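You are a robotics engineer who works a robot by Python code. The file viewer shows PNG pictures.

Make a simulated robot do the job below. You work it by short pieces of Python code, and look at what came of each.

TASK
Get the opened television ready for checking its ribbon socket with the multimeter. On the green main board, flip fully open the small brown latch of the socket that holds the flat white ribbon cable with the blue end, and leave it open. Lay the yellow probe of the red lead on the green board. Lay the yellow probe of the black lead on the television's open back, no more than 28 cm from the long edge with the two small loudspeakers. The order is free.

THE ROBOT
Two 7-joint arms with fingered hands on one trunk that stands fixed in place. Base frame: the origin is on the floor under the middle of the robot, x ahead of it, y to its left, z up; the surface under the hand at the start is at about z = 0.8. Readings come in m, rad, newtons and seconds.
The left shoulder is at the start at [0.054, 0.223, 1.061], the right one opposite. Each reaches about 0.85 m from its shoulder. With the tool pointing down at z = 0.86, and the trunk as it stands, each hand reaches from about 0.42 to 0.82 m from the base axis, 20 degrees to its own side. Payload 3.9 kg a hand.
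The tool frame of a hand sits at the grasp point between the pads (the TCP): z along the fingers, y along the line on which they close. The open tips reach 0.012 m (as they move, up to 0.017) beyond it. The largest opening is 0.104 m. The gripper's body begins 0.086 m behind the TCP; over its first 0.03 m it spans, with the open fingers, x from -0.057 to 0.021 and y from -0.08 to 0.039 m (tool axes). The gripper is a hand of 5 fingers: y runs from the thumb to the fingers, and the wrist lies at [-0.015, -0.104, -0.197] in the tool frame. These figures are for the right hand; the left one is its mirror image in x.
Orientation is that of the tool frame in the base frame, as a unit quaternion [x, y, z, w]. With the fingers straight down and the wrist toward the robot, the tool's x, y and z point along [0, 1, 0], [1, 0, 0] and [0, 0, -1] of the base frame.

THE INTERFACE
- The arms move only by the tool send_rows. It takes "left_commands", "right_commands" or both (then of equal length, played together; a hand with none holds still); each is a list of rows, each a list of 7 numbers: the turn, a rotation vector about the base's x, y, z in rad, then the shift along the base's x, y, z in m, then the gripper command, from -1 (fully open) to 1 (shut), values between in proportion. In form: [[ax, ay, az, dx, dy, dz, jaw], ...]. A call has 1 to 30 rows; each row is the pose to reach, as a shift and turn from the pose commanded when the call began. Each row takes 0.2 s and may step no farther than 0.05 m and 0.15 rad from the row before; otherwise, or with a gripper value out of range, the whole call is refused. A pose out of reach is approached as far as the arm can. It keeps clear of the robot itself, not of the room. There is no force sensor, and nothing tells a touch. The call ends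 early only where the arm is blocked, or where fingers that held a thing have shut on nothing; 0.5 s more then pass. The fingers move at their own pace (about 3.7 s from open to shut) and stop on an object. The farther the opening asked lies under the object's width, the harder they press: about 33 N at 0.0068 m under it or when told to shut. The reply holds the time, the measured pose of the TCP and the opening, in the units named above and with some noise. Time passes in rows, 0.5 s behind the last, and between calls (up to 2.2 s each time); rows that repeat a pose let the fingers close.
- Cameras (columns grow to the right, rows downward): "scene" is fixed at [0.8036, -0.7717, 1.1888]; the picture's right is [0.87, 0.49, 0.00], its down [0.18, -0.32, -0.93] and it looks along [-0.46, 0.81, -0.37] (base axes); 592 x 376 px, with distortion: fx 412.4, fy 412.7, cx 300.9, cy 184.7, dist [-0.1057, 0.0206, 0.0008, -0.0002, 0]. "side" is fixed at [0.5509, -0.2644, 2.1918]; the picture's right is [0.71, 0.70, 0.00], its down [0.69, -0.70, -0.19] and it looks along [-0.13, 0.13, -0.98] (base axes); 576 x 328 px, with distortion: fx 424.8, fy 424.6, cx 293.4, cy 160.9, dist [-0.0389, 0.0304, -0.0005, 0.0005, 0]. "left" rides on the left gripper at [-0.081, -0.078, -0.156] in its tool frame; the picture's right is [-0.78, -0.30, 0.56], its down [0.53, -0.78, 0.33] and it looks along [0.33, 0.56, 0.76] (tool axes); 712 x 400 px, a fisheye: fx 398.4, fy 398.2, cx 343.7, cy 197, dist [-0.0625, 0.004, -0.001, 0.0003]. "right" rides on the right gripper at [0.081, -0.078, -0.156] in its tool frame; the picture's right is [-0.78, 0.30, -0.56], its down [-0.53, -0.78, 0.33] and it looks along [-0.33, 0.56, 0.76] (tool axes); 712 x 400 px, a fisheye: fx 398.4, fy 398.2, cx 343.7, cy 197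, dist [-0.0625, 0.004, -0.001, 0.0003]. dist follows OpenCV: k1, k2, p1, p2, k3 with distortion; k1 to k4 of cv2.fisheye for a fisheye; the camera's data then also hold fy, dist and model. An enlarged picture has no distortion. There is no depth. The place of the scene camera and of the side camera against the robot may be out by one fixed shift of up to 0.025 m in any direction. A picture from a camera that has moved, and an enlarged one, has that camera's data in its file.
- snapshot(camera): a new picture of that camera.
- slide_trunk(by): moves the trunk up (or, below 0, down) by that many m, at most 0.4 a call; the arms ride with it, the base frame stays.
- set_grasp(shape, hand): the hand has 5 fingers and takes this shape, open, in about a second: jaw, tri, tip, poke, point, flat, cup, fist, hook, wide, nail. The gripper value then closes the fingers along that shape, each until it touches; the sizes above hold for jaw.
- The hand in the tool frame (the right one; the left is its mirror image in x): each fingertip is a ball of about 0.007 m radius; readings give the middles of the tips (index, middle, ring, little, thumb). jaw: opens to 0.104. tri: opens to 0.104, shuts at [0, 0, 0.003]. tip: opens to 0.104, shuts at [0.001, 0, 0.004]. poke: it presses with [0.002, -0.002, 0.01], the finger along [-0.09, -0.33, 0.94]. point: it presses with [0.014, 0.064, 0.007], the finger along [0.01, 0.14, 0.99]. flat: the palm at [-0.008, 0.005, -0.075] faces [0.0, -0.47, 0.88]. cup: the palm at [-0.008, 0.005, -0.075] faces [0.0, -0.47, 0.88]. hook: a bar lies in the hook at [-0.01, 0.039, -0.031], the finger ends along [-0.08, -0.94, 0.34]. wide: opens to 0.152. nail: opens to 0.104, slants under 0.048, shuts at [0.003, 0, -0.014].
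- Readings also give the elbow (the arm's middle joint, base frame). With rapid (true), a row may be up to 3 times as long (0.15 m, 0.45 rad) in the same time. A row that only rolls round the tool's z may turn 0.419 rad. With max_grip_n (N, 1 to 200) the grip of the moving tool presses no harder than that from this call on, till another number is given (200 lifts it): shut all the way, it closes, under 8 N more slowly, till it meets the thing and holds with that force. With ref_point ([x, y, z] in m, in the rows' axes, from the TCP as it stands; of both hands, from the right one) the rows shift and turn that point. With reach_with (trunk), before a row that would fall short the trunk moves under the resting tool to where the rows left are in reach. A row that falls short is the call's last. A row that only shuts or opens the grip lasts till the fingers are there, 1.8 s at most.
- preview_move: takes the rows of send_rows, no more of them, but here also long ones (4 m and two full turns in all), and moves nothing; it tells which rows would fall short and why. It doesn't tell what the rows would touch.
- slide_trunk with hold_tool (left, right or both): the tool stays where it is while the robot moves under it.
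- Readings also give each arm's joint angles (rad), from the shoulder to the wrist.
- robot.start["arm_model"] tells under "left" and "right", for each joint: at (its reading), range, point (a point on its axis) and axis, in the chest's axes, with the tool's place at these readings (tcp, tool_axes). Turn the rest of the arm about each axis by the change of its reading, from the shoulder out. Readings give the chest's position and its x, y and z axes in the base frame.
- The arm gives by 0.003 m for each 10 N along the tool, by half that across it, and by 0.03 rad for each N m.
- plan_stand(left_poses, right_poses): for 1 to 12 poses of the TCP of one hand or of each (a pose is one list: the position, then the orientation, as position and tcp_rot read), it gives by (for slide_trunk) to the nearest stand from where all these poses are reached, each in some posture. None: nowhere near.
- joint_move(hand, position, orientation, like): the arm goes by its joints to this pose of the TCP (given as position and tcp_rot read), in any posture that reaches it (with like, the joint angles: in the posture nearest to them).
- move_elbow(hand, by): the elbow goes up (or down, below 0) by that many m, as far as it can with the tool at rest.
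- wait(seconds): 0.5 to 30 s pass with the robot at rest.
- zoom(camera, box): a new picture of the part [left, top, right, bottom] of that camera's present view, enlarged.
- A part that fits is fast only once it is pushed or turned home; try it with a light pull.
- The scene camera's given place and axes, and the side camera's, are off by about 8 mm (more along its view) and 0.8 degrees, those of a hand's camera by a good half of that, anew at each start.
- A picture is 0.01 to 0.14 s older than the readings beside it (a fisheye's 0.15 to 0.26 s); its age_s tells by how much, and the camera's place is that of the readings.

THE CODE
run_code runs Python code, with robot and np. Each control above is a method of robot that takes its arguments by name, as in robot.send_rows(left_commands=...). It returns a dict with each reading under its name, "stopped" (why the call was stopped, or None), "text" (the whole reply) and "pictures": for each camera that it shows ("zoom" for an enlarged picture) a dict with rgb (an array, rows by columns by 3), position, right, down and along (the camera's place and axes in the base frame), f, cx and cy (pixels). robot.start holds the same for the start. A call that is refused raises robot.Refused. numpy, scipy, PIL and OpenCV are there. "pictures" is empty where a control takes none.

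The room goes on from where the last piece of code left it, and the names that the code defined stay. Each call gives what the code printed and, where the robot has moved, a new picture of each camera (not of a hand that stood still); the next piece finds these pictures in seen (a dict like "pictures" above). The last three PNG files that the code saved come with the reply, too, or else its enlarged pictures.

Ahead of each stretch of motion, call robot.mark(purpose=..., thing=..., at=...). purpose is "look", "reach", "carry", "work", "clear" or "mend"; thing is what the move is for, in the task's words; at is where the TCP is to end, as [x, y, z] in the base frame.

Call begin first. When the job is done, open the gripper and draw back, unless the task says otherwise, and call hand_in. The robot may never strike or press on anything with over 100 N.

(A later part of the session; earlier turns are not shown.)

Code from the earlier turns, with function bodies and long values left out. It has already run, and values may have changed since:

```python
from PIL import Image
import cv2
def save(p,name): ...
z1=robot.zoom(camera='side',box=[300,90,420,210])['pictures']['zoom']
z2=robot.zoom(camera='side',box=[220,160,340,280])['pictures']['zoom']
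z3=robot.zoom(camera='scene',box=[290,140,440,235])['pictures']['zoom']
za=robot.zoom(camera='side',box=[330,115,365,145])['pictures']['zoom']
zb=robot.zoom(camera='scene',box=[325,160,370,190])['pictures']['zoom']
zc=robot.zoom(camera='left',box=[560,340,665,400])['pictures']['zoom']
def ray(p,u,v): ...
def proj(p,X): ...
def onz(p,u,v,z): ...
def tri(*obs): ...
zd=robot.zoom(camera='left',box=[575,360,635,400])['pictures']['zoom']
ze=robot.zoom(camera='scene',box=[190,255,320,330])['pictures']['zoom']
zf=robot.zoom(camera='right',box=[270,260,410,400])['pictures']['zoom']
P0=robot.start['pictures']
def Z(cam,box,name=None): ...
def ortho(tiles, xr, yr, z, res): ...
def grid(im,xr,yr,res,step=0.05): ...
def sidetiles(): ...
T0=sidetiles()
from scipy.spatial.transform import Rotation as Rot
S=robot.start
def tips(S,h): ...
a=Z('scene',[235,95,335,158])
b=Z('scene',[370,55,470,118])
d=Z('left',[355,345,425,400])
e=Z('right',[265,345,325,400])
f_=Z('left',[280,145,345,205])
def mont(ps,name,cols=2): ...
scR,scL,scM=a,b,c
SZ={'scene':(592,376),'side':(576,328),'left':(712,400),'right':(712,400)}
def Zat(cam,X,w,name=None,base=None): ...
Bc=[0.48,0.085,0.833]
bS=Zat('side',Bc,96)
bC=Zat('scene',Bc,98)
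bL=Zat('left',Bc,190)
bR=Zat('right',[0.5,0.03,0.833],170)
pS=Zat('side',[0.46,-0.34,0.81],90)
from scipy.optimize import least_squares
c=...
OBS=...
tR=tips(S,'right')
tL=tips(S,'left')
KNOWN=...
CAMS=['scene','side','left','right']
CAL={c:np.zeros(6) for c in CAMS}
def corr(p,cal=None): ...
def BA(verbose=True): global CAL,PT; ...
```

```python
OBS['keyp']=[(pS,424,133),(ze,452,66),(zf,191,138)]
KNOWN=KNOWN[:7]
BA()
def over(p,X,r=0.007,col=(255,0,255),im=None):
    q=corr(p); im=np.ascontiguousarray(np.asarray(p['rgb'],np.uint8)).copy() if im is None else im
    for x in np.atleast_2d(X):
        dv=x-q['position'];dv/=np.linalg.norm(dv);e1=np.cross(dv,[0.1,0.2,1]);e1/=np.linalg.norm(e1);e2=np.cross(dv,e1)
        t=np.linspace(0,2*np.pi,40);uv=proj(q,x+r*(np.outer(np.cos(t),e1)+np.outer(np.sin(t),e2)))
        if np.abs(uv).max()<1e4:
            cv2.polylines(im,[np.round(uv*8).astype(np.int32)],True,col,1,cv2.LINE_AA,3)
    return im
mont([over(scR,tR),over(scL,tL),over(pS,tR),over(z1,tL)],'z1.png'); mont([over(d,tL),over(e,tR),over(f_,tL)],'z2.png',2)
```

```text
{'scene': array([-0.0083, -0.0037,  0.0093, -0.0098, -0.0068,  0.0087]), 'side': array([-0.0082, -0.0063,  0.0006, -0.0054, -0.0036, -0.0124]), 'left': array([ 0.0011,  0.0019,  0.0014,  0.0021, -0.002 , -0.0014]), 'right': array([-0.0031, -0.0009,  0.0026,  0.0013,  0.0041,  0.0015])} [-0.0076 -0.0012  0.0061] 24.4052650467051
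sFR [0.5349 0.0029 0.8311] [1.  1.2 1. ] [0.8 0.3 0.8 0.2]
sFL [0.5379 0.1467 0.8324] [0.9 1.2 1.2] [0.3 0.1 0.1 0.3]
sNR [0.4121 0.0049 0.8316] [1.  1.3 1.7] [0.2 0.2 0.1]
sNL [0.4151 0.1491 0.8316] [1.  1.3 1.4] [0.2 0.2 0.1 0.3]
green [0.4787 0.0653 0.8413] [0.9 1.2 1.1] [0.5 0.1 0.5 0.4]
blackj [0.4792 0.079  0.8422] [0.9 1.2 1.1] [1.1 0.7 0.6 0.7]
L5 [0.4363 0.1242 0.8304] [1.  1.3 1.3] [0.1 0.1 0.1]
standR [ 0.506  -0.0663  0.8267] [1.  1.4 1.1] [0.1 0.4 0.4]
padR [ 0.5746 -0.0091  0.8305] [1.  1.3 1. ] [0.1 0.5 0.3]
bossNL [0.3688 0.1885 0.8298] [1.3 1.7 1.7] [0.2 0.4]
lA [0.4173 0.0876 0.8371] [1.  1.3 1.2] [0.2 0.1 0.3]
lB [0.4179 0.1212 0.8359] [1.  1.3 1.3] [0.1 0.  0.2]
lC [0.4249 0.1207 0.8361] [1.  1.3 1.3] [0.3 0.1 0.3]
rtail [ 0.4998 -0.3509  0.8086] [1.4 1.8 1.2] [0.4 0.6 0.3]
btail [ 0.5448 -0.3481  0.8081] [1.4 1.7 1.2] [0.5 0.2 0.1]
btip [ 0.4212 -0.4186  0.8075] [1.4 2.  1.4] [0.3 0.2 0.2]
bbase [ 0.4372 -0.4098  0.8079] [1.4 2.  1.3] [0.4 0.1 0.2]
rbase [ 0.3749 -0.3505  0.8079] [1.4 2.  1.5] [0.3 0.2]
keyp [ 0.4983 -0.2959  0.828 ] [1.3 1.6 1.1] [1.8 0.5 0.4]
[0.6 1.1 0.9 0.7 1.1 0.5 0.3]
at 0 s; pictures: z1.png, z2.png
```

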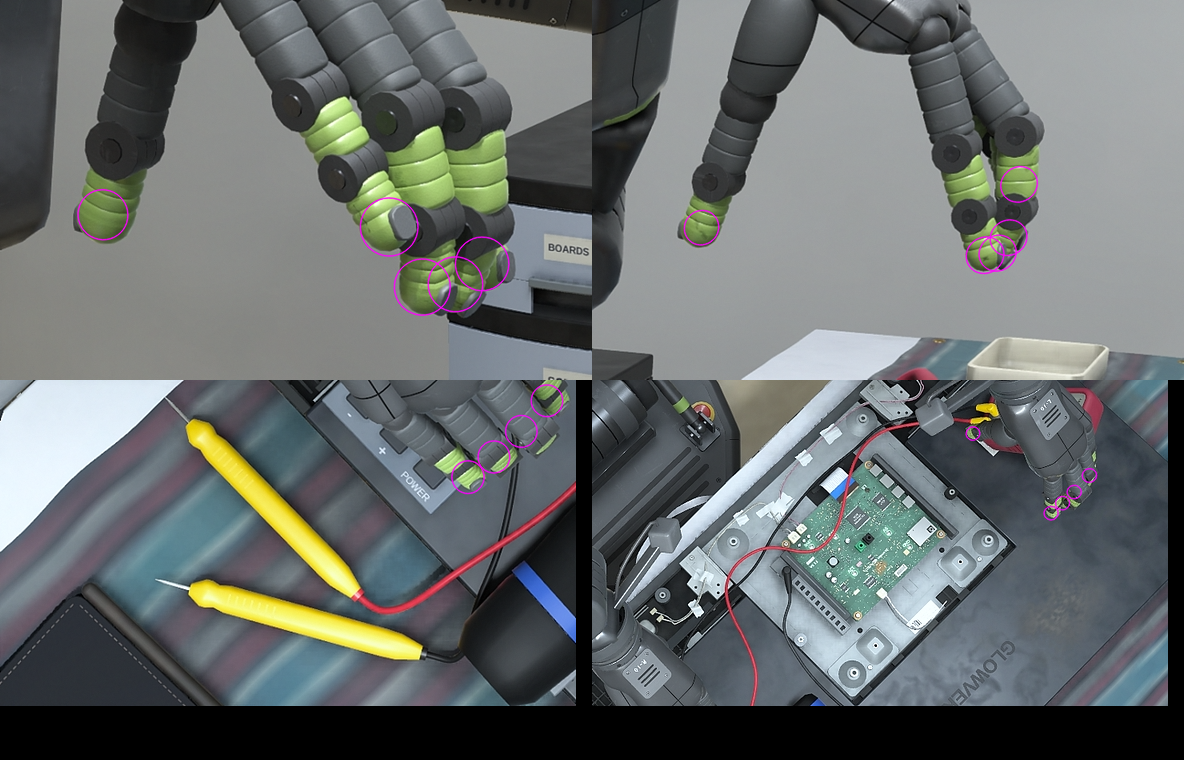

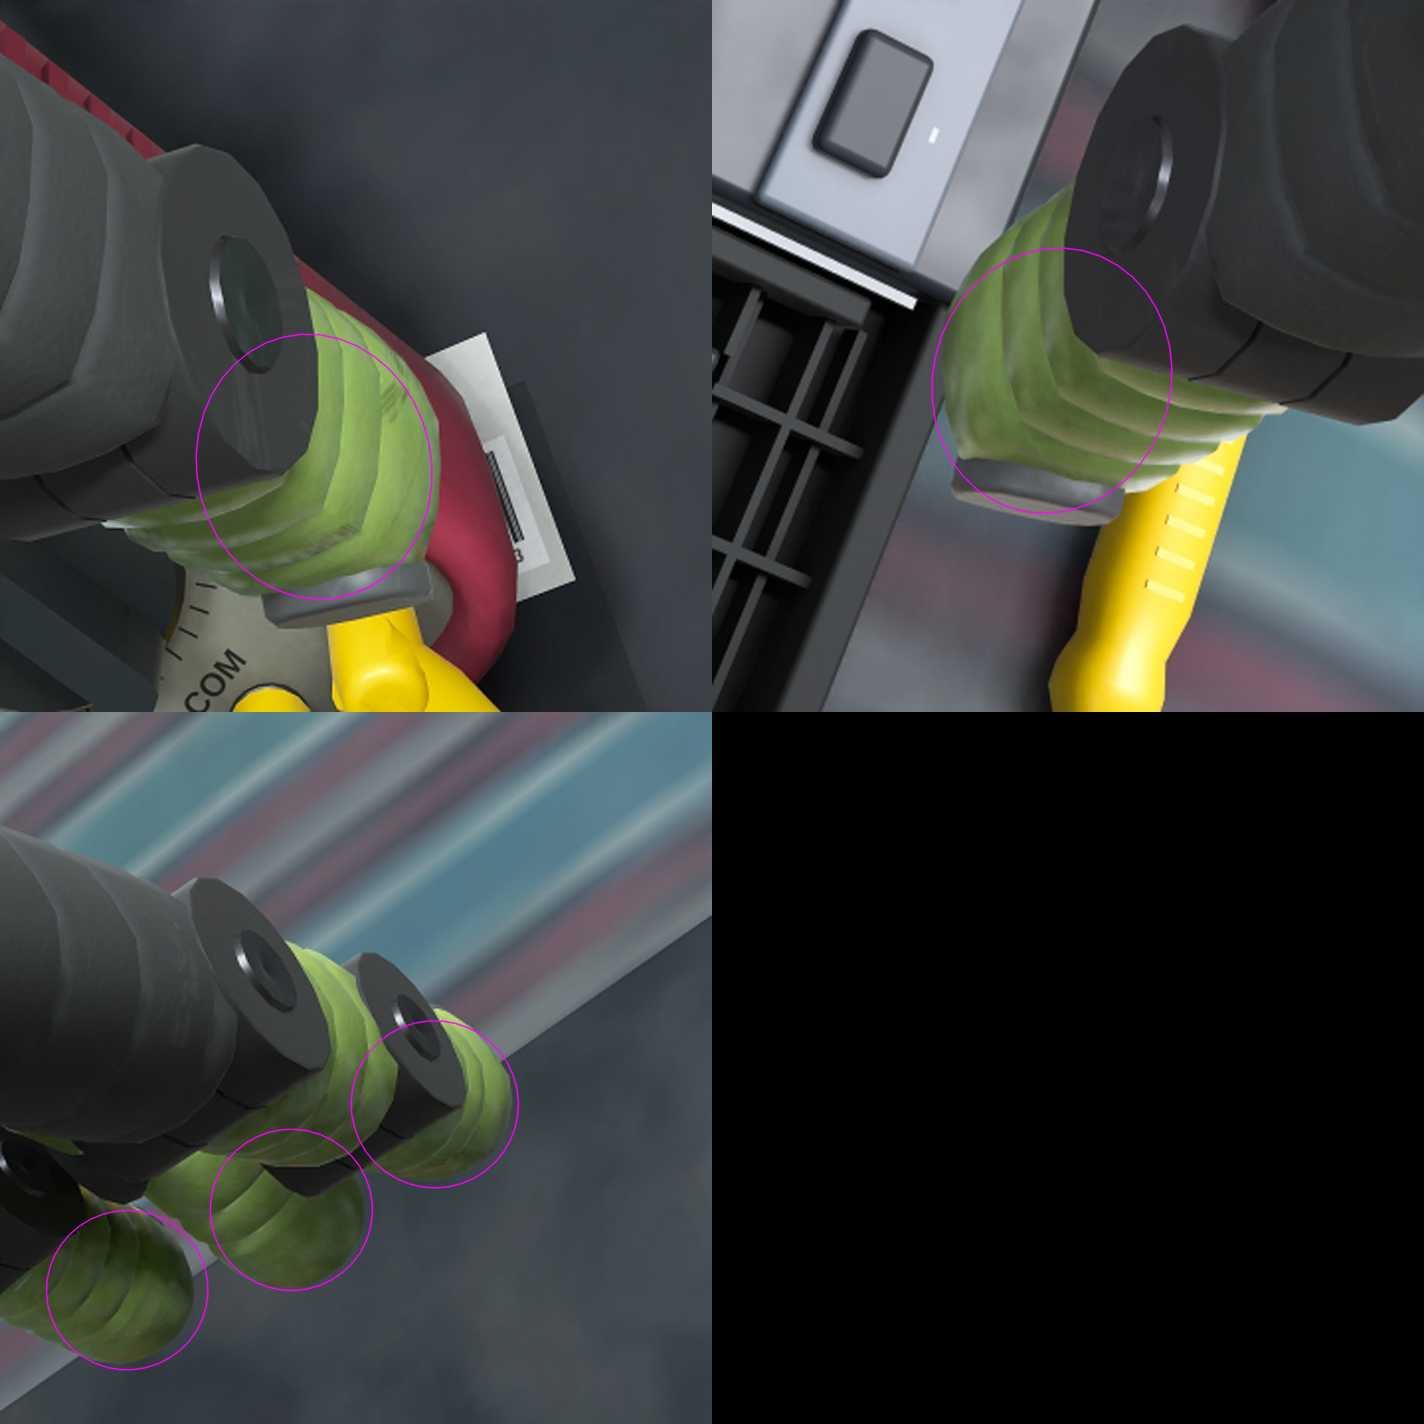

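```python
poly=[(368,543),(385,565),(436,607),(470,632),(525,646),(575,636),(610,615),(650,588),(705,573),(745,590),(770,620),(800,648),(840,656),(880,645),(905,615),(920,565),(950,505),(1000,465),(1050,442),(1100,436),(1160,445),(1200,453),(1245,462),(1259,478),(1260,495)]
sc1=Z('scene',[285,140,400,213]); sc2=Z('scene',[255,195,420,300])
def redmask(p):
    a=np.asarray(p['rgb']).astype(int); m=(a[...,0]>140)&(a[...,0]-a[...,1]>80)&(a[...,0]-a[...,2]>60)
    return cv2.distanceTransform(m.astype(np.uint8),cv2.DIST_L2,3)
M=[(corr(sc1),redmask(sc1)),(corr(sc2),redmask(sc2))]
L=[]
for c_,r_ in poly:
    u,v=proj(P0['side'],[0.85-r_*0.0007,0.55-c_*0.0007,0.83])[0]
    best=(-1,None)
    for z in np.arange(0.80,0.875,0.0005):
        X=onz(corr(P0['side']),u,v,z);s=0
        for q,m in M:
            a_,b_=proj(q,X)[0]
            if 0<=a_<m.shape[1]-1 and 0<=b_<m.shape[0]-1: s=max(s,m[int(round(b_)),int(round(a_))])
        if s>best[0]: best=(s,X)
    L.append(best[1]);print(best)
L=np.array(L);print(np.cumsum(np.linalg.norm(np.diff(L,axis=0),axis=1)))
xr,yr=(0.3,0.66),(-0.45,0.3)
Image.fromarray(grid(ortho([corr(t) for t in T0],xr,yr,0.828,0.00045),xr,yr,0.00045)).save('o.png')
R0=Rot.from_quat([0.70711,0.70711,0,0])
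def ori(yaw,pitch=0,roll=0):
    # pitch>0: fingers swing forward (away from wrist); roll about the closing line
    return Rot.from_euler('z',yaw,degrees=True)*Rot.from_euler('y',-pitch,degrees=True)*Rot.from_euler('x',roll,degrees=True)*R0
CMD={h:[np.array(S[h+'_position']),Rot.from_quat(S[h+'_tcp_rot']),-1.0] for h in('left','right')}
def row(h,p,R,g): return [*map(float,(R*CMD[h][1].inv()).as_rotvec()),*map(float,np.array(p)-CMD[h][0]),float(g)]
def prev(h,poses): print(robot.preview_move(**{h+'_commands':[row(h,p,R,0) for p,R in poses]})['text'])
prev('right',[([0.445,-0.35,0.88],ori(90)),([0.445,-0.35,0.813],ori(90)),([0.445,-0.35,0.9],ori(90)),([0.52,-0.34,1.05],ori(80,10)),([0.58,-0.28,1.15],ori(60,25)),([0.58,-0.05,1.05],ori(40,10)),([0.51,0.06,0.845],ori(15))])
```

```text
(np.float32(2.865), array([0.4678, 0.2677, 0.8565]))
(np.float32(2.3243), array([0.4512, 0.2639, 0.836 ]))
(np.float32(2.3243), array([0.4212, 0.2306, 0.8295]))
(np.float32(2.3243), array([0.4033, 0.2078, 0.8265]))
(np.float32(3.6936002), array([0.3904, 0.1775, 0.8   ]))
(0, array([0.3976, 0.1416, 0.8   ]))
(np.float32(2.865), array([0.4165, 0.1057, 0.8395]))
(np.float32(3.82), array([0.4344, 0.0809, 0.8275]))
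(np.float32(3.6936), array([0.4453, 0.041 , 0.8325]))
(np.float32(2.3243), array([0.4334, 0.0128, 0.833 ]))
(np.float32(2.3243), array([ 0.4123, -0.0047,  0.833 ]))
(np.float32(2.7386), array([ 0.3916, -0.0243,  0.8245]))
(np.float32(2.7386), array([ 0.3836, -0.0494,  0.804 ]))
(np.float32(0.955), array([ 0.3937, -0.0809,  0.8245]))
(np.float32(3.2793), array([ 0.4154, -0.0992,  0.8295]))
(np.float32(1.91), array([ 0.4506, -0.1095,  0.8275]))
(np.float32(2.7386), array([ 0.493 , -0.1307,  0.828 ]))
(np.float32(1.91), array([ 0.5213, -0.166 ,  0.828 ]))
(np.float32(1.91), array([ 0.5377, -0.2023,  0.85  ]))
(0, array([ 0.5417, -0.236 ,  0.8   ]))
(0, array([ 0.5353, -0.2793,  0.8   ]))
(np.float32(3.6936), array([ 0.5299, -0.3072,  0.8345]))
(np.float32(4.1079), array([ 0.5234, -0.3396,  0.821 ]))
(np.float32(2.865), array([ 0.5117, -0.3502,  0.811 ]))
(np.float32(3.6936), array([ 0.4995, -0.3511,  0.8085]))
[0.0266 0.0719 0.1011 0.1434 0.1799 0.2366 0.2695 0.3111 0.3417 0.3692 0.3989 0.4323 0.4712 0.5    0.5367 0.5841 0.6293 0.6749 0.7353 0.7791 0.8238 0.8595
 0.8782 0.8907]
every row is in reach
right fingertips at the last pose, as now bent (base frame): [[0.564, 0.079, 0.844], [0.569, 0.063, 0.843], [0.573, 0.047, 0.847], [0.575, 0.032, 0.866], [0.452, 0.043, 0.844]]
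at 0 s; pictures: scene, side, o.png
```

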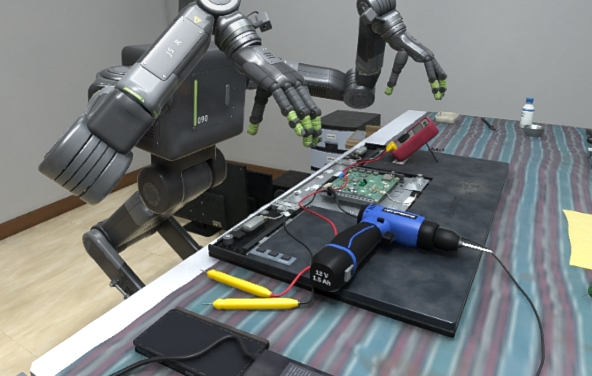

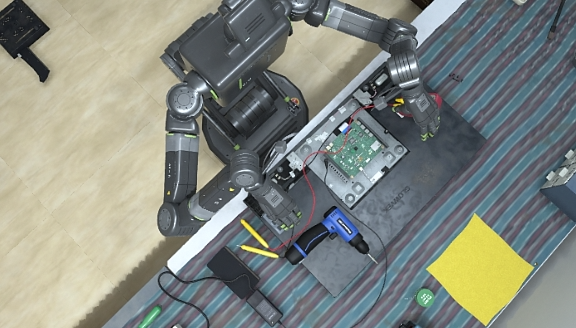

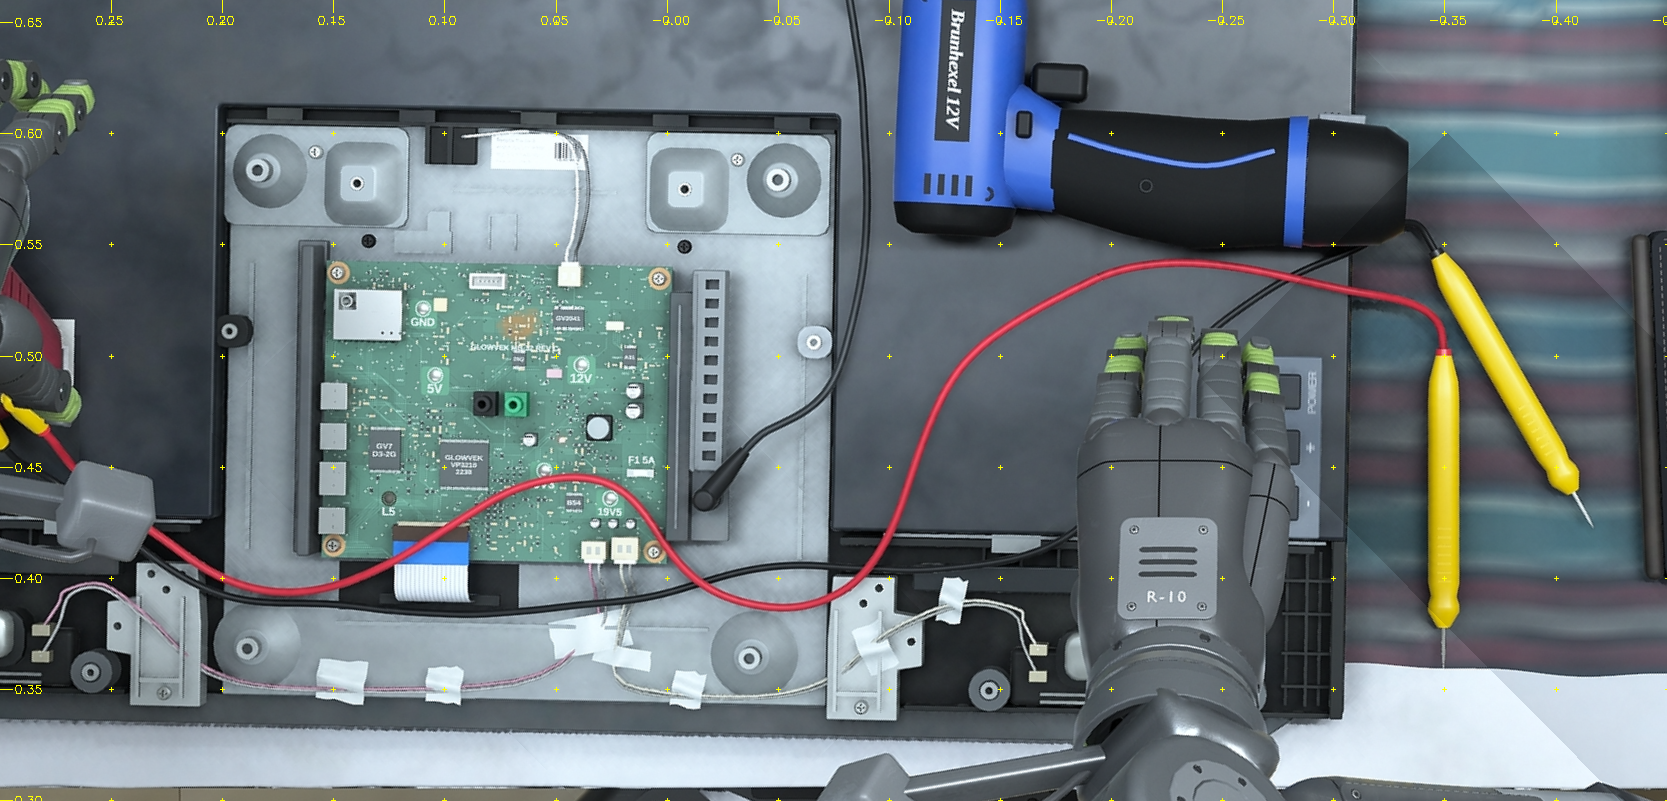

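```python
AM=robot.start['arm_model']
def fk(h,q,St,dz=0):
    m=AM[h];R=np.eye(3);t=np.zeros(3);pts=[]
    for i in range(7):
        p=np.array(m['point'][i]);a=np.array(m['axis'][i]);pts.append(R@p+t)
        Ri=Rot.from_rotvec(a/np.linalg.norm(a)*(q[i]-m['at'][i])).as_matrix()
        t=R@(p-Ri@p)+t;R=R@Ri
    C=np.array(St['chest axes']).T;c=np.array(St['chest position'])+[0,0,dz]
    return c+C@(R@np.array(m['tcp'])+t),C@R@np.array(m['tool_axes']).T,np.array(pts)@C.T+c
print(fk('left',S['left_joint angles'],S))
def ik(h,p,R,q0,St,ez=None,dz=0):
    rg=np.array(AM[h]['range']);q0=np.clip(q0,rg[:,0]+1e-3,rg[:,1]-1e-3)
    def r(q):
        a,B,pts=fk(h,q,St,dz)
        return np.concatenate([(a-p)*10,Rot.from_matrix(B@R.as_matrix().T).as_rotvec()*3,(q-q0)*0.005,[0 if ez is None else (pts[3,2]-ez)*0.3]])
    s=least_squares(r,q0,bounds=(rg[:,0],rg[:,1]));a,B,pts=fk(h,s.x,St,dz)
    return s.x.round(2),pts[3].round(3),round(float(np.linalg.norm(s.fun[:6])),3)
for nm,h,p,R in(('pinch','left',[0.437,0.073,0.842],ori(0,0)),('drop','left',[0.37,0.085,0.85],ori(0,0)),('latch','left',[0.445,0.105,0.855],ori(0,15)),('latch-20','left',[0.445,0.095,0.855],ori(-20,15)),('red','right',[0.445,-0.35,0.813],ori(90)),('redput','right',[0.51,0.05,0.845],ori(15)),('black','right',[0.49,-0.38,0.813],ori(120))):
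    for ez in(0.7,0.95,1.1): print(nm,ez,ik(h,np.array(p),R,np.array(S[h+'_joint angles']),S,ez))
print(robot.plan_stand(left_poses=[[0.437,0.073,0.842,*ori(0).as_quat()],[0.37,0.085,0.85,*ori(0).as_quat()],[0.445,0.105,0.855,*ori(0,15).as_quat()]])['text'])
prev('left',[([0.44,0.08,0.92],ori(0)),([0.437,0.073,0.842],ori(0)),([0.37,0.085,0.85],ori(0)),([0.445,0.105,0.855],ori(0,15))])
```

```text
(array([0.5454, 0.1931, 1.0301]), array([[-0.002 ,  1.    ,  0.0009],
       [ 1.    ,  0.0021, -0.0004],
       [-0.0004,  0.0009, -1.    ]]), array([[0.0538, 0.1531, 1.0607],
       [0.0538, 0.2226, 1.0607],
       [0.1354, 0.2728, 1.0385],
       [0.3356, 0.3801, 1.0012],
       [0.3818, 0.3302, 1.0729],
       [0.4408, 0.2079, 1.2273],
       [0.4739, 0.208 , 1.1834]]))
pinch 0.7 (array([ 1.02,  0.41, -0.91,  2.24,  0.47, -2.01,  1.12]), array([0.296, 0.338, 0.871]), 0.004)
pinch 0.95 (array([ 1.3 ,  0.55, -1.21,  2.24,  0.69, -1.84,  1.4 ]), array([0.321, 0.377, 0.949]), 0.0)
pinch 1.1 (array([ 1.87,  0.58, -1.8 ,  2.24,  0.92, -1.46,  1.75]), array([0.337, 0.385, 1.097]), 0.0)
drop 0.7 (array([ 1.27,  0.56, -1.2 ,  2.48,  0.72, -2.01,  1.53]), array([0.316, 0.38 , 0.941]), 0.006)
drop 0.95 (array([ 1.3 ,  0.56, -1.23,  2.48,  0.73, -1.99,  1.56]), array([0.318, 0.382, 0.949]), 0.0)
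drop 1.1 (array([ 1.87,  0.6 , -1.77,  2.48,  0.94, -1.61,  1.91]), array([0.333, 0.391, 1.097]), 0.0)
latch 0.7 (array([ 0.44, -0.08, -0.41,  2.41, -0.31, -1.84,  0.21]), array([0.163, 0.188, 0.753]), 0.0)
latch 0.95 (array([ 1.27,  0.68, -1.28,  2.41,  0.39, -1.78,  1.42]), array([0.295, 0.415, 0.949]), 0.0)
latch 1.1 (array([ 1.88,  0.67, -1.92,  2.41,  0.58, -1.54,  1.87]), array([0.32 , 0.411, 1.097]), 0.0)
latch-20 0.7 (array([ 0.45, -0.04, -0.24,  2.41,  0.11, -1.79, -0.01]), array([0.168, 0.206, 0.753]), 0.0)
latch-20 0.95 (array([ 1.19,  0.83, -1.17,  2.41,  0.52, -1.39,  1.1 ]), array([0.26 , 0.452, 0.949]), 0.0)
latch-20 1.1 (array([ 1.91,  0.84, -1.95,  2.41,  0.52, -1.14,  1.56]), array([0.285, 0.453, 1.096]), 0.0)
red 0.7 (array([ 0.69,  0.73,  0.01,  1.59,  1.46, -2.01, -1.21]), array([ 0.196, -0.442,  0.862]), 0.001)
red 0.95 (array([ 0.84,  1.09, -0.51,  1.59,  1.83, -1.61, -1.24]), array([ 0.168, -0.51 ,  0.949]), 0.0)
red 1.1 (array([ 2.04,  1.23, -2.15,  1.59,  2.35, -1.16, -1.49]), array([ 0.177, -0.526,  1.09 ]), 0.0)
redput 0.7 (array([ 0.76, -0.33, -0.48,  1.78, -0.17, -1.84,  0.22]), array([ 0.244, -0.109,  0.819]), 0.001)
redput 0.95 (array([ 1.35,  0.21, -1.21,  1.78,  0.66, -1.62,  1.07]), array([ 0.358, -0.275,  0.95 ]), 0.0)
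redput 1.1 (array([ 1.85,  0.25, -1.77,  1.78,  1.01, -1.22,  1.42]), array([ 0.374, -0.287,  1.098]), 0.0)
black 0.7 (array([ 1.2 ,  0.85, -0.74,  1.1 ,  1.71, -2.01, -1.83]), array([ 0.256, -0.462,  0.96 ]), 0.003)
black 0.95 (array([ 1.2 ,  0.85, -0.74,  1.1 ,  1.71, -2.01, -1.84]), array([ 0.256, -0.462,  0.961]), 0.0)
black 1.1 (array([ 1.91,  0.92, -2.11,  1.1 ,  2.44, -1.58, -2.07]), array([ 0.263, -0.475,  1.09 ]), 0.0)
by: 0.0
every row is in reach
left fingertips at the last pose, as now bent (base frame): [[0.501, 0.1, 0.869], [0.502, 0.117, 0.868], [0.502, 0.134, 0.872], [0.494, 0.149, 0.89], [0.387, 0.106, 0.839]]
at 0 s; pictures: scene, side
```

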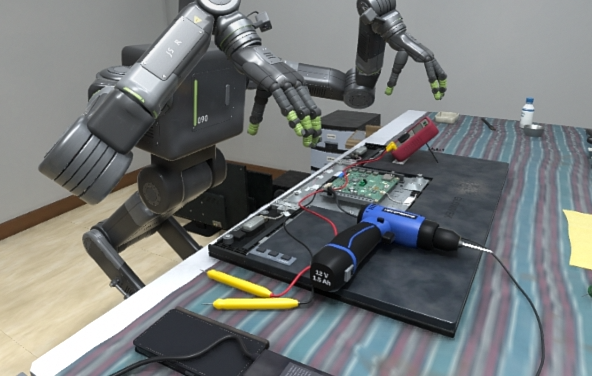

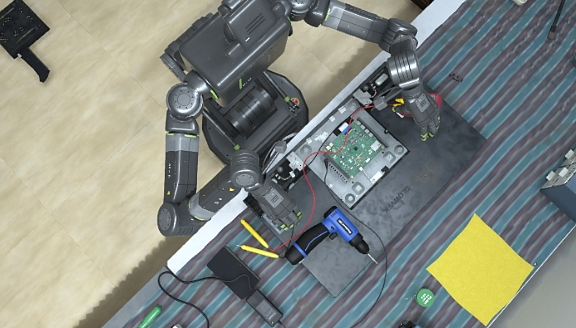

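```python
from scipy.interpolate import PchipInterpolator
def G(w): return float(np.clip(1-2*w/0.104,-1,1))
def path(h,wps,n=None,v=0.035,w=0.11,ease=True):
    P=np.array([CMD[h][0]]+[np.array(a[0],float) for a in wps])
    RV=np.array([np.zeros(3)]+[(a[1]*CMD[h][1].inv()).as_rotvec() for a in wps])
    g=np.array([CMD[h][2]]+[a[2] for a in wps])
    ds=np.maximum(np.maximum(np.linalg.norm(np.diff(P,axis=0),axis=1)/v,np.linalg.norm(np.diff(RV,axis=0),axis=1)/w),1e-3)
    s=np.r_[0,np.cumsum(ds)]
    n=n or max(2,int(np.ceil(s[-1]*1.25)))
    t=np.arange(1,n+1)/n
    if ease: t=0.45*t+0.55*(3*t**2-2*t**3)
    Y=PchipInterpolator(s,np.c_[RV,P-P[0],g])(t*s[-1]);Y[:,6]=np.clip(Y[:,6],-1,1)
    return Y.tolist()
LOG=[]
def show(r,hs):
    print('t',r['time'],'stopped',r['stopped'],'chest',r['chest position'])
    for h in hs:
        print(h,'pos',r[h+'_position'],'cmd',CMD[h][0],'roterr',(Rot.from_quat(r[h+'_tcp_rot'])*CMD[h][1].inv()).as_rotvec(),'gap',r[h+'_finger_gap'],'elbow',r[h+'_elbow'],'q',r[h+'_joint angles'])
        print(' tips tool',np.array(r[h+'_fingertips']).tolist());print(' tips base',tips(r,h).round(4).tolist())
def send(left=None,right=None,**kw):
    global S
    d_={h:r for h,r in(('left',left),('right',right)) if r is not None}
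    n=max(len(r) for r in d_.values())
    d_={h:r+[r[-1]]*(n-len(r)) for h,r in d_.items()}
    r=robot.send_rows(**{h+'_commands':x for h,x in d_.items()},**kw);S=r;LOG.append(r)
    for h,x in d_.items():
        CMD[h]=[CMD[h][0]+np.array(x[-1][3:6]),Rot.from_rotvec(x[-1][:3])*CMD[h][1],x[-1][6]]
    if r['stopped']: print(r['text'])
    show(r,d_);return r
robot.mark(purpose='reach',thing='red lead lying over the brown latch',at=[0.437,0.075,0.885])
r=robot.set_grasp(shape='tip',hand='left');show(r,['left'])
r=send(left=path('left',[([0.47,0.11,0.97],ori(0),G(0.045)),([0.437,0.075,0.885],ori(0),G(0.02))],n=14))
print(r['text'])
```

```text
t 0.9 stopped None chest [0.0166, -0.0008, 1.0662]
left pos [0.5472, 0.1924, 1.0285] cmd [0.5474 0.1922 1.0286] roterr [0.     0.     0.0028] gap 0.1031 elbow [0.3386, 0.3805, 1.0028] q [1.459, 0.536, -0.604, 1.81, 0.85, -2.014, 0.719]
 tips tool [[0.0004, 0.0584, 0.0022], [0.0092, -0.0027, -0.0436], [0.0251, -0.0085, -0.0497], [0.0361, -0.0089, -0.0554], [0.0001, -0.0591, 0.0008]]
 tips base [[0.6056, 0.193, 1.0262], [0.5445, 0.2017, 1.0721], [0.5387, 0.2175, 1.0782], [0.5383, 0.2286, 1.0839], [0.4881, 0.1923, 1.0278]]
t 5.0 stopped None chest [0.0165, -0.001, 1.0657]
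left pos [0.4361, 0.0746, 0.8881] cmd [0.437 0.075 0.885] roterr [-0.0014  0.0014  0.    ] gap 0.0183 elbow [0.3331, 0.3911, 1.031] q [1.607, 0.592, -1.354, 2.255, 0.934, -1.763, 1.529]
 tips tool [[0.0001, 0.0156, 0.0044], [0.009, -0.0037, -0.0469], [0.0256, -0.0076, -0.0553], [0.036, -0.0077, -0.0615], [0.0001, -0.0184, 0.0031]]
 tips base [[0.4517, 0.0747, 0.8837], [0.4325, 0.0837, 0.935], [0.4286, 0.1003, 0.9434], [0.4285, 0.1107, 0.9496], [0.4177, 0.0747, 0.885]]
time: 5.0
left_position: [0.4361, 0.0746, 0.8881]
left_tcp_rot: [0.707, 0.707, -0.001, 0.0]
left_finger_gap: 0.0183
left_shape: tip
left_fingertips: [[0.0001, 0.0156, 0.0044], [0.009, -0.0037, -0.0469], [0.0256, -0.0076, -0.0553], [0.036, -0.0077, -0.0615], [0.0001, -0.0184, 0.0031]]
left_joint angles: [1.607, 0.592, -1.354, 2.255, 0.934, -1.763, 1.529]
left_elbow: [0.3331, 0.3911, 1.031]
right_position: [0.4497, -0.2257, 1.0206]
right_tcp_rot: [0.707, 0.707, -0.001, -0.001]
right_finger_gap: 0.1034
right_shape: jaw
right_fingertips: [[0.0064, 0.0576, 0.0028], [-0.0112, 0.059, 0.0036], [-0.0278, 0.0584, 0.0001], [-0.0421, 0.0571, -0.0186], [0.0, -0.0596, 0.0024]]
right_joint angles: [1.484, 0.853, -0.653, 2.168, 1.19, -1.991, 0.972]
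right_elbow: [0.281, -0.4624, 1.0254]
left joints allow a turn about the tool's z of: [4.363, -1.571]
trunk travel left (down, up): [-0.184, 0.207]
chest position: [0.0165, -0.001, 1.0657]
chest axes: [[0.9879, 0.0001, -0.1553], [0.0, 1.0, 0.0006], [0.1553, -0.0006, 0.9879]]
at 5 s; pictures: scene, left, side
```

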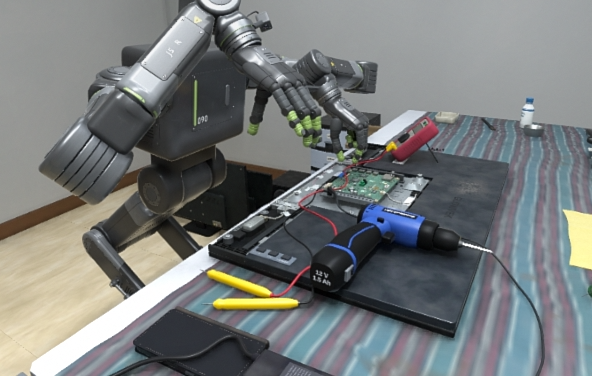

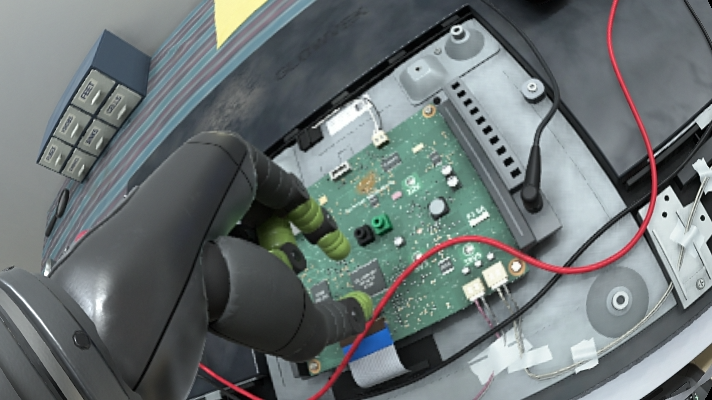

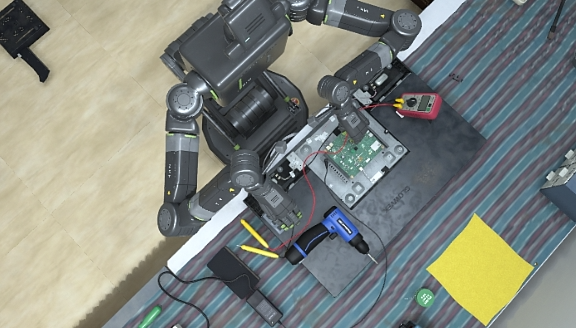

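```python
r=robot.snapshot(camera='left');print(r['text']);print(r['pictures']['left']['position'],seen['left']['position'],S['pictures'].keys(),S['pictures']['left']['position'] if 'left' in S['pictures'] else None)
h1=Z('left',[320,270,440,390]); h2=Z('left',[320,80,550,310]); h3=Z('scene',[320,140,395,190])
mont([h1,h2],'z1.png'); Image.fromarray(cv2.resize(over(h3,tips(S,'left')[[0,4]]),None,fx=2,fy=2,interpolation=cv2.INTER_CUBIC)).save('z2.png')
for p in(h1,h2):
    print({n:proj(corr(p),PT[n])[0].round(0).tolist() for n in PT if n[0] in 'sglLp' or n=='blackj'})
```

```text
taken
[ 0.3591 -0.0054  1.0435] [ 0.3591 -0.0054  1.0435] dict_keys([]) None
{'sFR': [571.0, -805.0], 'sFL': [-202.0, -272.0], 'sNR': [1064.0, 1.0], 'sNL': [-17.0, 523.0], 'green': [306.0, -252.0], 'blackj': [215.0, -202.0], 'L5': [92.0, 278.0], 'standR': [1190.0, -986.0], 'padR': [528.0, -1032.0], 'lA': [352.0, 297.0], 'lB': [128.0, 411.0], 'lC': [113.0, 352.0]}
{'sFR': [295.0, 124.0], 'sFL': [-123.0, 412.0], 'sNR': [561.0, 559.0], 'sNL': [-23.0, 841.0], 'green': [152.0, 423.0], 'blackj': [103.0, 450.0], 'L5': [36.0, 709.0], 'standR': [630.0, 26.0], 'padR': [272.0, 1.0], 'lA': [177.0, 719.0], 'lB': [56.0, 780.0], 'lC': [48.0, 749.0]}
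at 5 s; pictures: z1.png, z2.png
```

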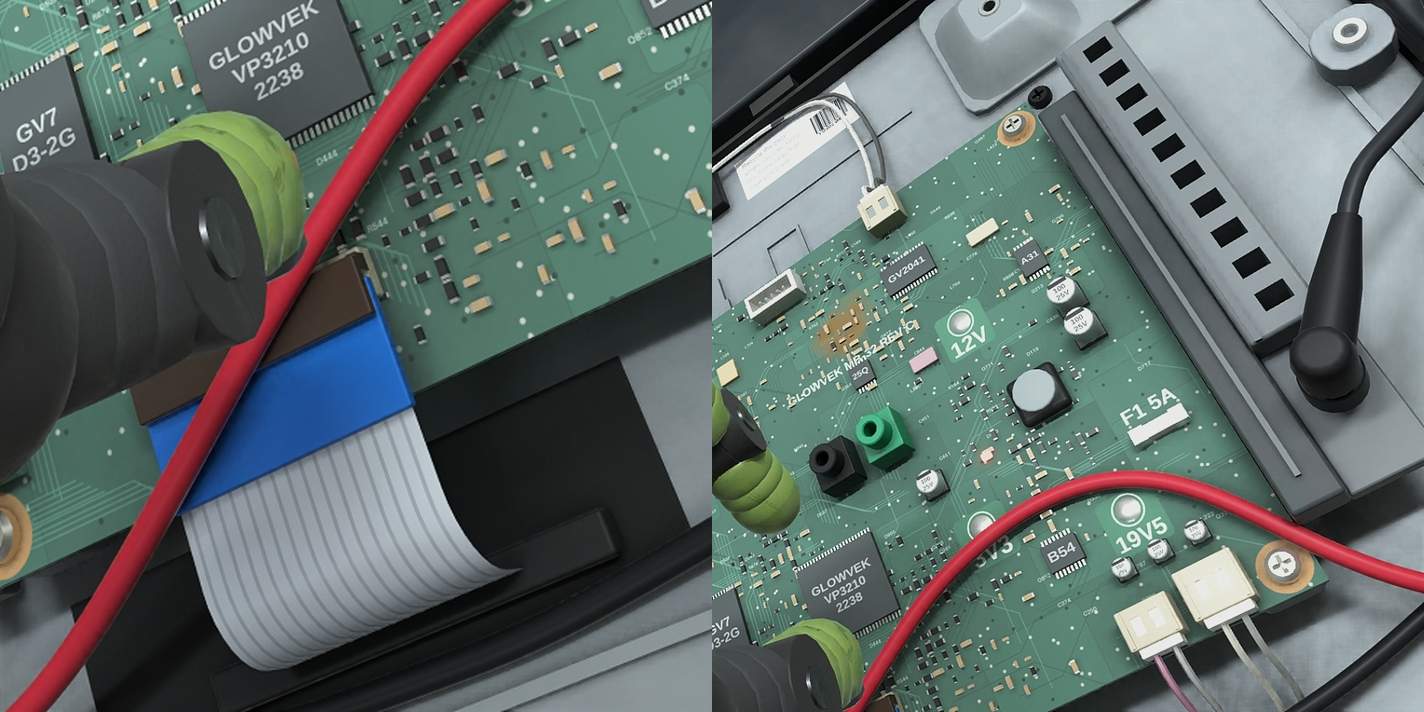

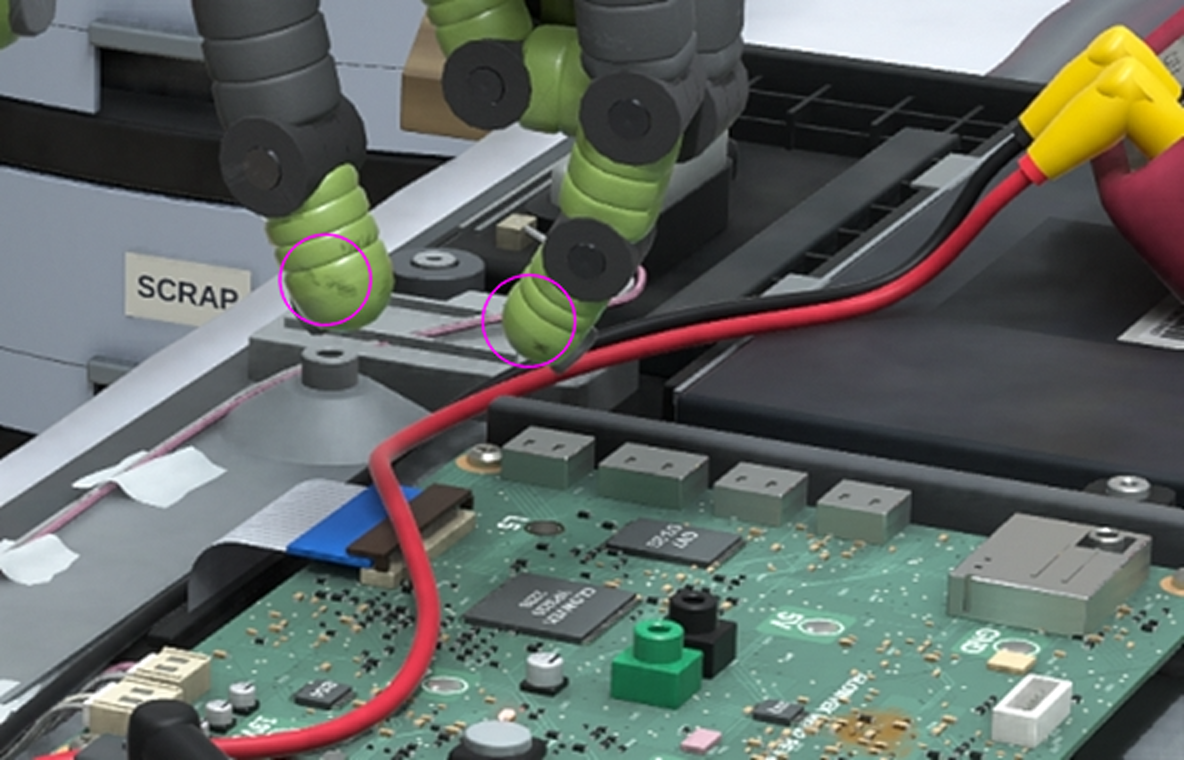

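```python
OBS['sFR']+=[(h2,303,126)];OBS['sNR']+=[(h2,571,564)];OBS['green']+=[(h2,160,428)];OBS['blackj']+=[(h2,111,458)];OBS['standR']+=[(h2,637,32)];OBS['padR']+=[(h2,278,6)]
OBS['lA']+=[(h1,368,309),(zd,458,325)];OBS['lB']+=[(h1,140,424),(zd,174,401)];OBS['lC']+=[(zd,136,342)]
OBS['lD']=[(h1,352,252),(zd,415,263),(zc,308,310)]
OBS['blA']=[(h1,410,403),(zd,524,418),(zc,368,394),(zb,171,201),(za,222,183)]
OBS['blB']=[(za,302,108),(zb,250,151)]
BA()
def center(p,v=None,u=None,rng=None):
    a=np.asarray(p['rgb']).astype(int); m=(a[...,0]-a[...,1]>55)&(a[...,0]-a[...,2]>45)&(a[...,0]>100)&(a[...,1]-a[...,2]<15)
    i=np.nonzero(m[v])[0]; i=i[(i>=rng[0])&(i<=rng[1])]
    return (i.min()+i.max())/2,i.max()-i.min()
sc=[(center(zb,v=v,rng=(150,330))[0],v) for v in range(135,335)]
for v in range(490,700,20):
    u,wd=center(h2,v=v,rng=(100,400))
    best=min(((tri((corr(h2),u,v),(corr(zb),a,b))) for a,b in sc),key=lambda t:t[1][0])
    lz=[(center(zc,v=b,rng=(150,480))[0],b) for b in range(140,420,2)]
    sd_=[(center(za,v=b,rng=(200,400))[0],b) for b in range(100,325,2)]
    b2=min(((tri((corr(h2),u,v),(corr(za),a,b))) for a,b in sd_),key=lambda t:t[1][0])
    print(v,best[0],round(best[1][0],4),b2[0],round(b2[1][0],4))
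```

```text
{'scene': array([-0.0073, -0.0066,  0.0134, -0.0087, -0.0055,  0.0044]), 'side': array([-0.0049, -0.007 ,  0.0006, -0.006 ,  0.0004, -0.0186]), 'left': array([-0.0032,  0.0048,  0.0039,  0.0006, -0.0031, -0.0018]), 'right': array([-0.0044, -0.0008,  0.0012,  0.0017,  0.005 ,  0.0006])} [-0.0048 -0.0045  0.0074] 34.392871793701126
sFR [0.5342 0.0024 0.8298] [0.7 0.8 0.8] [1.2 0.3 0.5 0.2 0.4]
sFL [0.5371 0.1475 0.8307] [0.8 0.9 0.9] [0.3 0.1 0.2 0.4]
sNR [0.4107 0.0045 0.8309] [0.7 0.8 1.4] [0.3 0.1 0.2 0.1]
sNL [0.4136 0.15   0.8303] [0.8 0.9 1. ] [0.3 0.3 0.2 0.4]
green [0.4776 0.0654 0.84  ] [0.7 0.8 0.8] [0.3 0.2 0.7 0.4 0.2]
blackj [0.4779 0.0794 0.8405] [0.7 0.8 0.8] [1.1 0.9 0.6 0.5 0.3]
L5 [0.4349 0.1249 0.8291] [0.8 0.9 0.9] [0.1 0.2 0.2]
standR [ 0.505  -0.0667  0.8253] [0.7 0.8 0.8] [0.1 0.  0.5 0.2]
padR [ 0.574  -0.0093  0.8287] [0.7 0.8 0.8] [0.2 0.6 0.2 0.2]
bossNL [0.3668 0.1899 0.8286] [1.  1.2 1.3] [0.3 0.5]
lA [0.4158 0.0879 0.836 ] [0.7 0.8 0.9] [0.3 0.  0.2 0.1 0.1]
lB [0.4164 0.1217 0.8349] [0.8 0.9 0.9] [0.3 0.2 0.1 0.2 0.3]
lC [0.4234 0.1213 0.8349] [0.8 0.9 0.9] [0.4 0.1 0.3 0.1]
rtail [ 0.4989 -0.3527  0.8075] [0.9 1.2 1.1] [0.4 0.5 0.3]
btail [ 0.5442 -0.3499  0.8068] [1.  1.1 1.1] [0.4 0.1 0.1]
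btip [ 0.4199 -0.4207  0.8067] [1.  1.3 1.3] [0.3 0.2 0.2]
bbase [ 0.436  -0.4119  0.8071] [1.  1.3 1.2] [0.4 0.1 0.2]
rbase [ 0.3733 -0.3524  0.8073] [1.  1.3 1.3] [0.3 0.2]
keyp [ 0.4975 -0.2974  0.827 ] [0.9 1.1 1. ] [1.8 0.6 0.4]
lD [0.4225 0.0875 0.8353] [0.8 0.8 1. ] [0.  0.2 0.3]
blA [0.4052 0.088  0.8334] [0.7 0.8 0.9] [0.2 0.  0.2 0.2 0.5]
blB [0.4064 0.1225 0.8324] [0.8 1.  1. ] [0.4 0.3]
[0.7 1.  1.1 1.1 0.3 0.9 1.1]
490 [0.4445 0.0336 0.8324] 0.0011 [0.4413 0.0445 0.8447] 0.0137
510 [0.4446 0.0435 0.8322] 0.0 [0.4423 0.0506 0.8403] 0.0088
530 [0.4437 0.0511 0.8329] 0.0 [0.4423 0.0553 0.8369] 0.005
550 [0.4423 0.0578 0.8336] 0.0 [0.4419 0.0593 0.8343] 0.0017
570 [0.4403 0.0637 0.8345] 0.0 [0.4406 0.0638 0.8339] 0.0001
590 [0.4381 0.0691 0.8351] 0.0 [0.4384 0.0693 0.8344] 0.0
610 [0.4355 0.0738 0.8362] 0.0 [0.436  0.0745 0.8348] 0.0002
630 [0.4326 0.078  0.8377] 0.0 [0.4334 0.0789 0.8354] 0.0
650 [0.4299 0.0822 0.8384] 0.0 [0.4308 0.0834 0.8357] 0.0
670 [0.4273 0.0865 0.8387] 0.0 [0.4281 0.0875 0.8364] 0.0
690 [0.4257 0.0921 0.8345] 0.0 [0.4256 0.0918 0.835 ] 0.0
at 5 s; pictures: none, as the robot has not moved
```

```python
robot.mark(purpose='reach',thing='red lead lying over the brown latch',at=[0.4365,0.074,0.841])
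rows=path('left',[([0.4365,0.074,0.841],ori(0),G(0.018))],n=5)
rows+=[rows[-1][:6]+[1.0]]
r=send(left=rows,max_grip_n=8)
```

```text
t 8.2 stopped None chest [0.0164, -0.0011, 1.0657]
left pos [0.4358, 0.0751, 0.8431] cmd [0.4365 0.074  0.841 ] roterr [-0.0014  0.0014  0.    ] gap 0.0 elbow [0.3318, 0.3882, 1.0043] q [1.517, 0.599, -1.428, 2.257, 0.801, -1.714, 1.548]
 tips tool [[-0.0008, 0.0063, 0.0051], [0.0094, -0.0027, -0.0526], [0.0256, -0.0069, -0.06], [0.036, -0.0079, -0.0663], [0.0016, -0.0028, 0.0037]]
 tips base [[0.4421, 0.0743, 0.838], [0.4332, 0.0846, 0.8957], [0.429, 0.1008, 0.9031], [0.428, 0.1112, 0.9094], [0.433, 0.0767, 0.8394]]
at 8 s; pictures: scene, left, side
```

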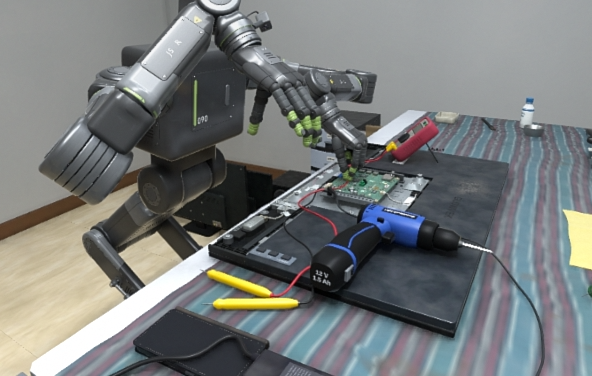

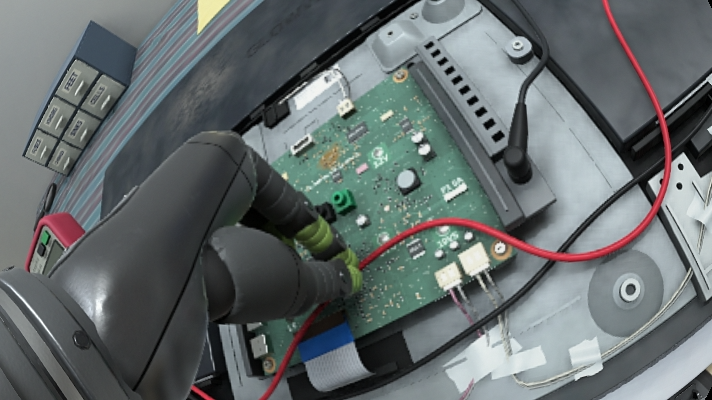

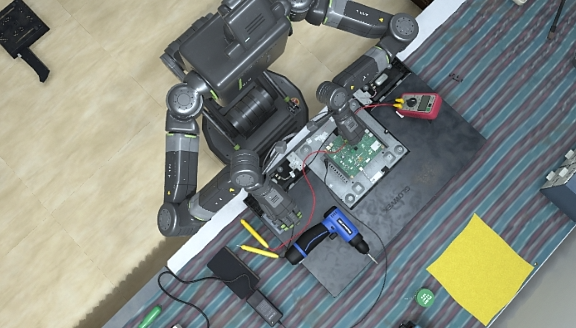

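```python
def big(im,k=2): return cv2.resize(np.asarray(im['rgb'] if isinstance(im,dict) else im,np.uint8),None,fx=k,fy=k,interpolation=cv2.INTER_CUBIC)
h4=Z('left',[290,215,420,345]); h5=Z('scene',[315,150,385,195]);print(h4['position'])
mont([h4,big(h5,1.85)],'z1.png')
```

```text
[ 0.3578 -0.0062  0.9998]
at 8 s; pictures: none, as the robot has not moved
```

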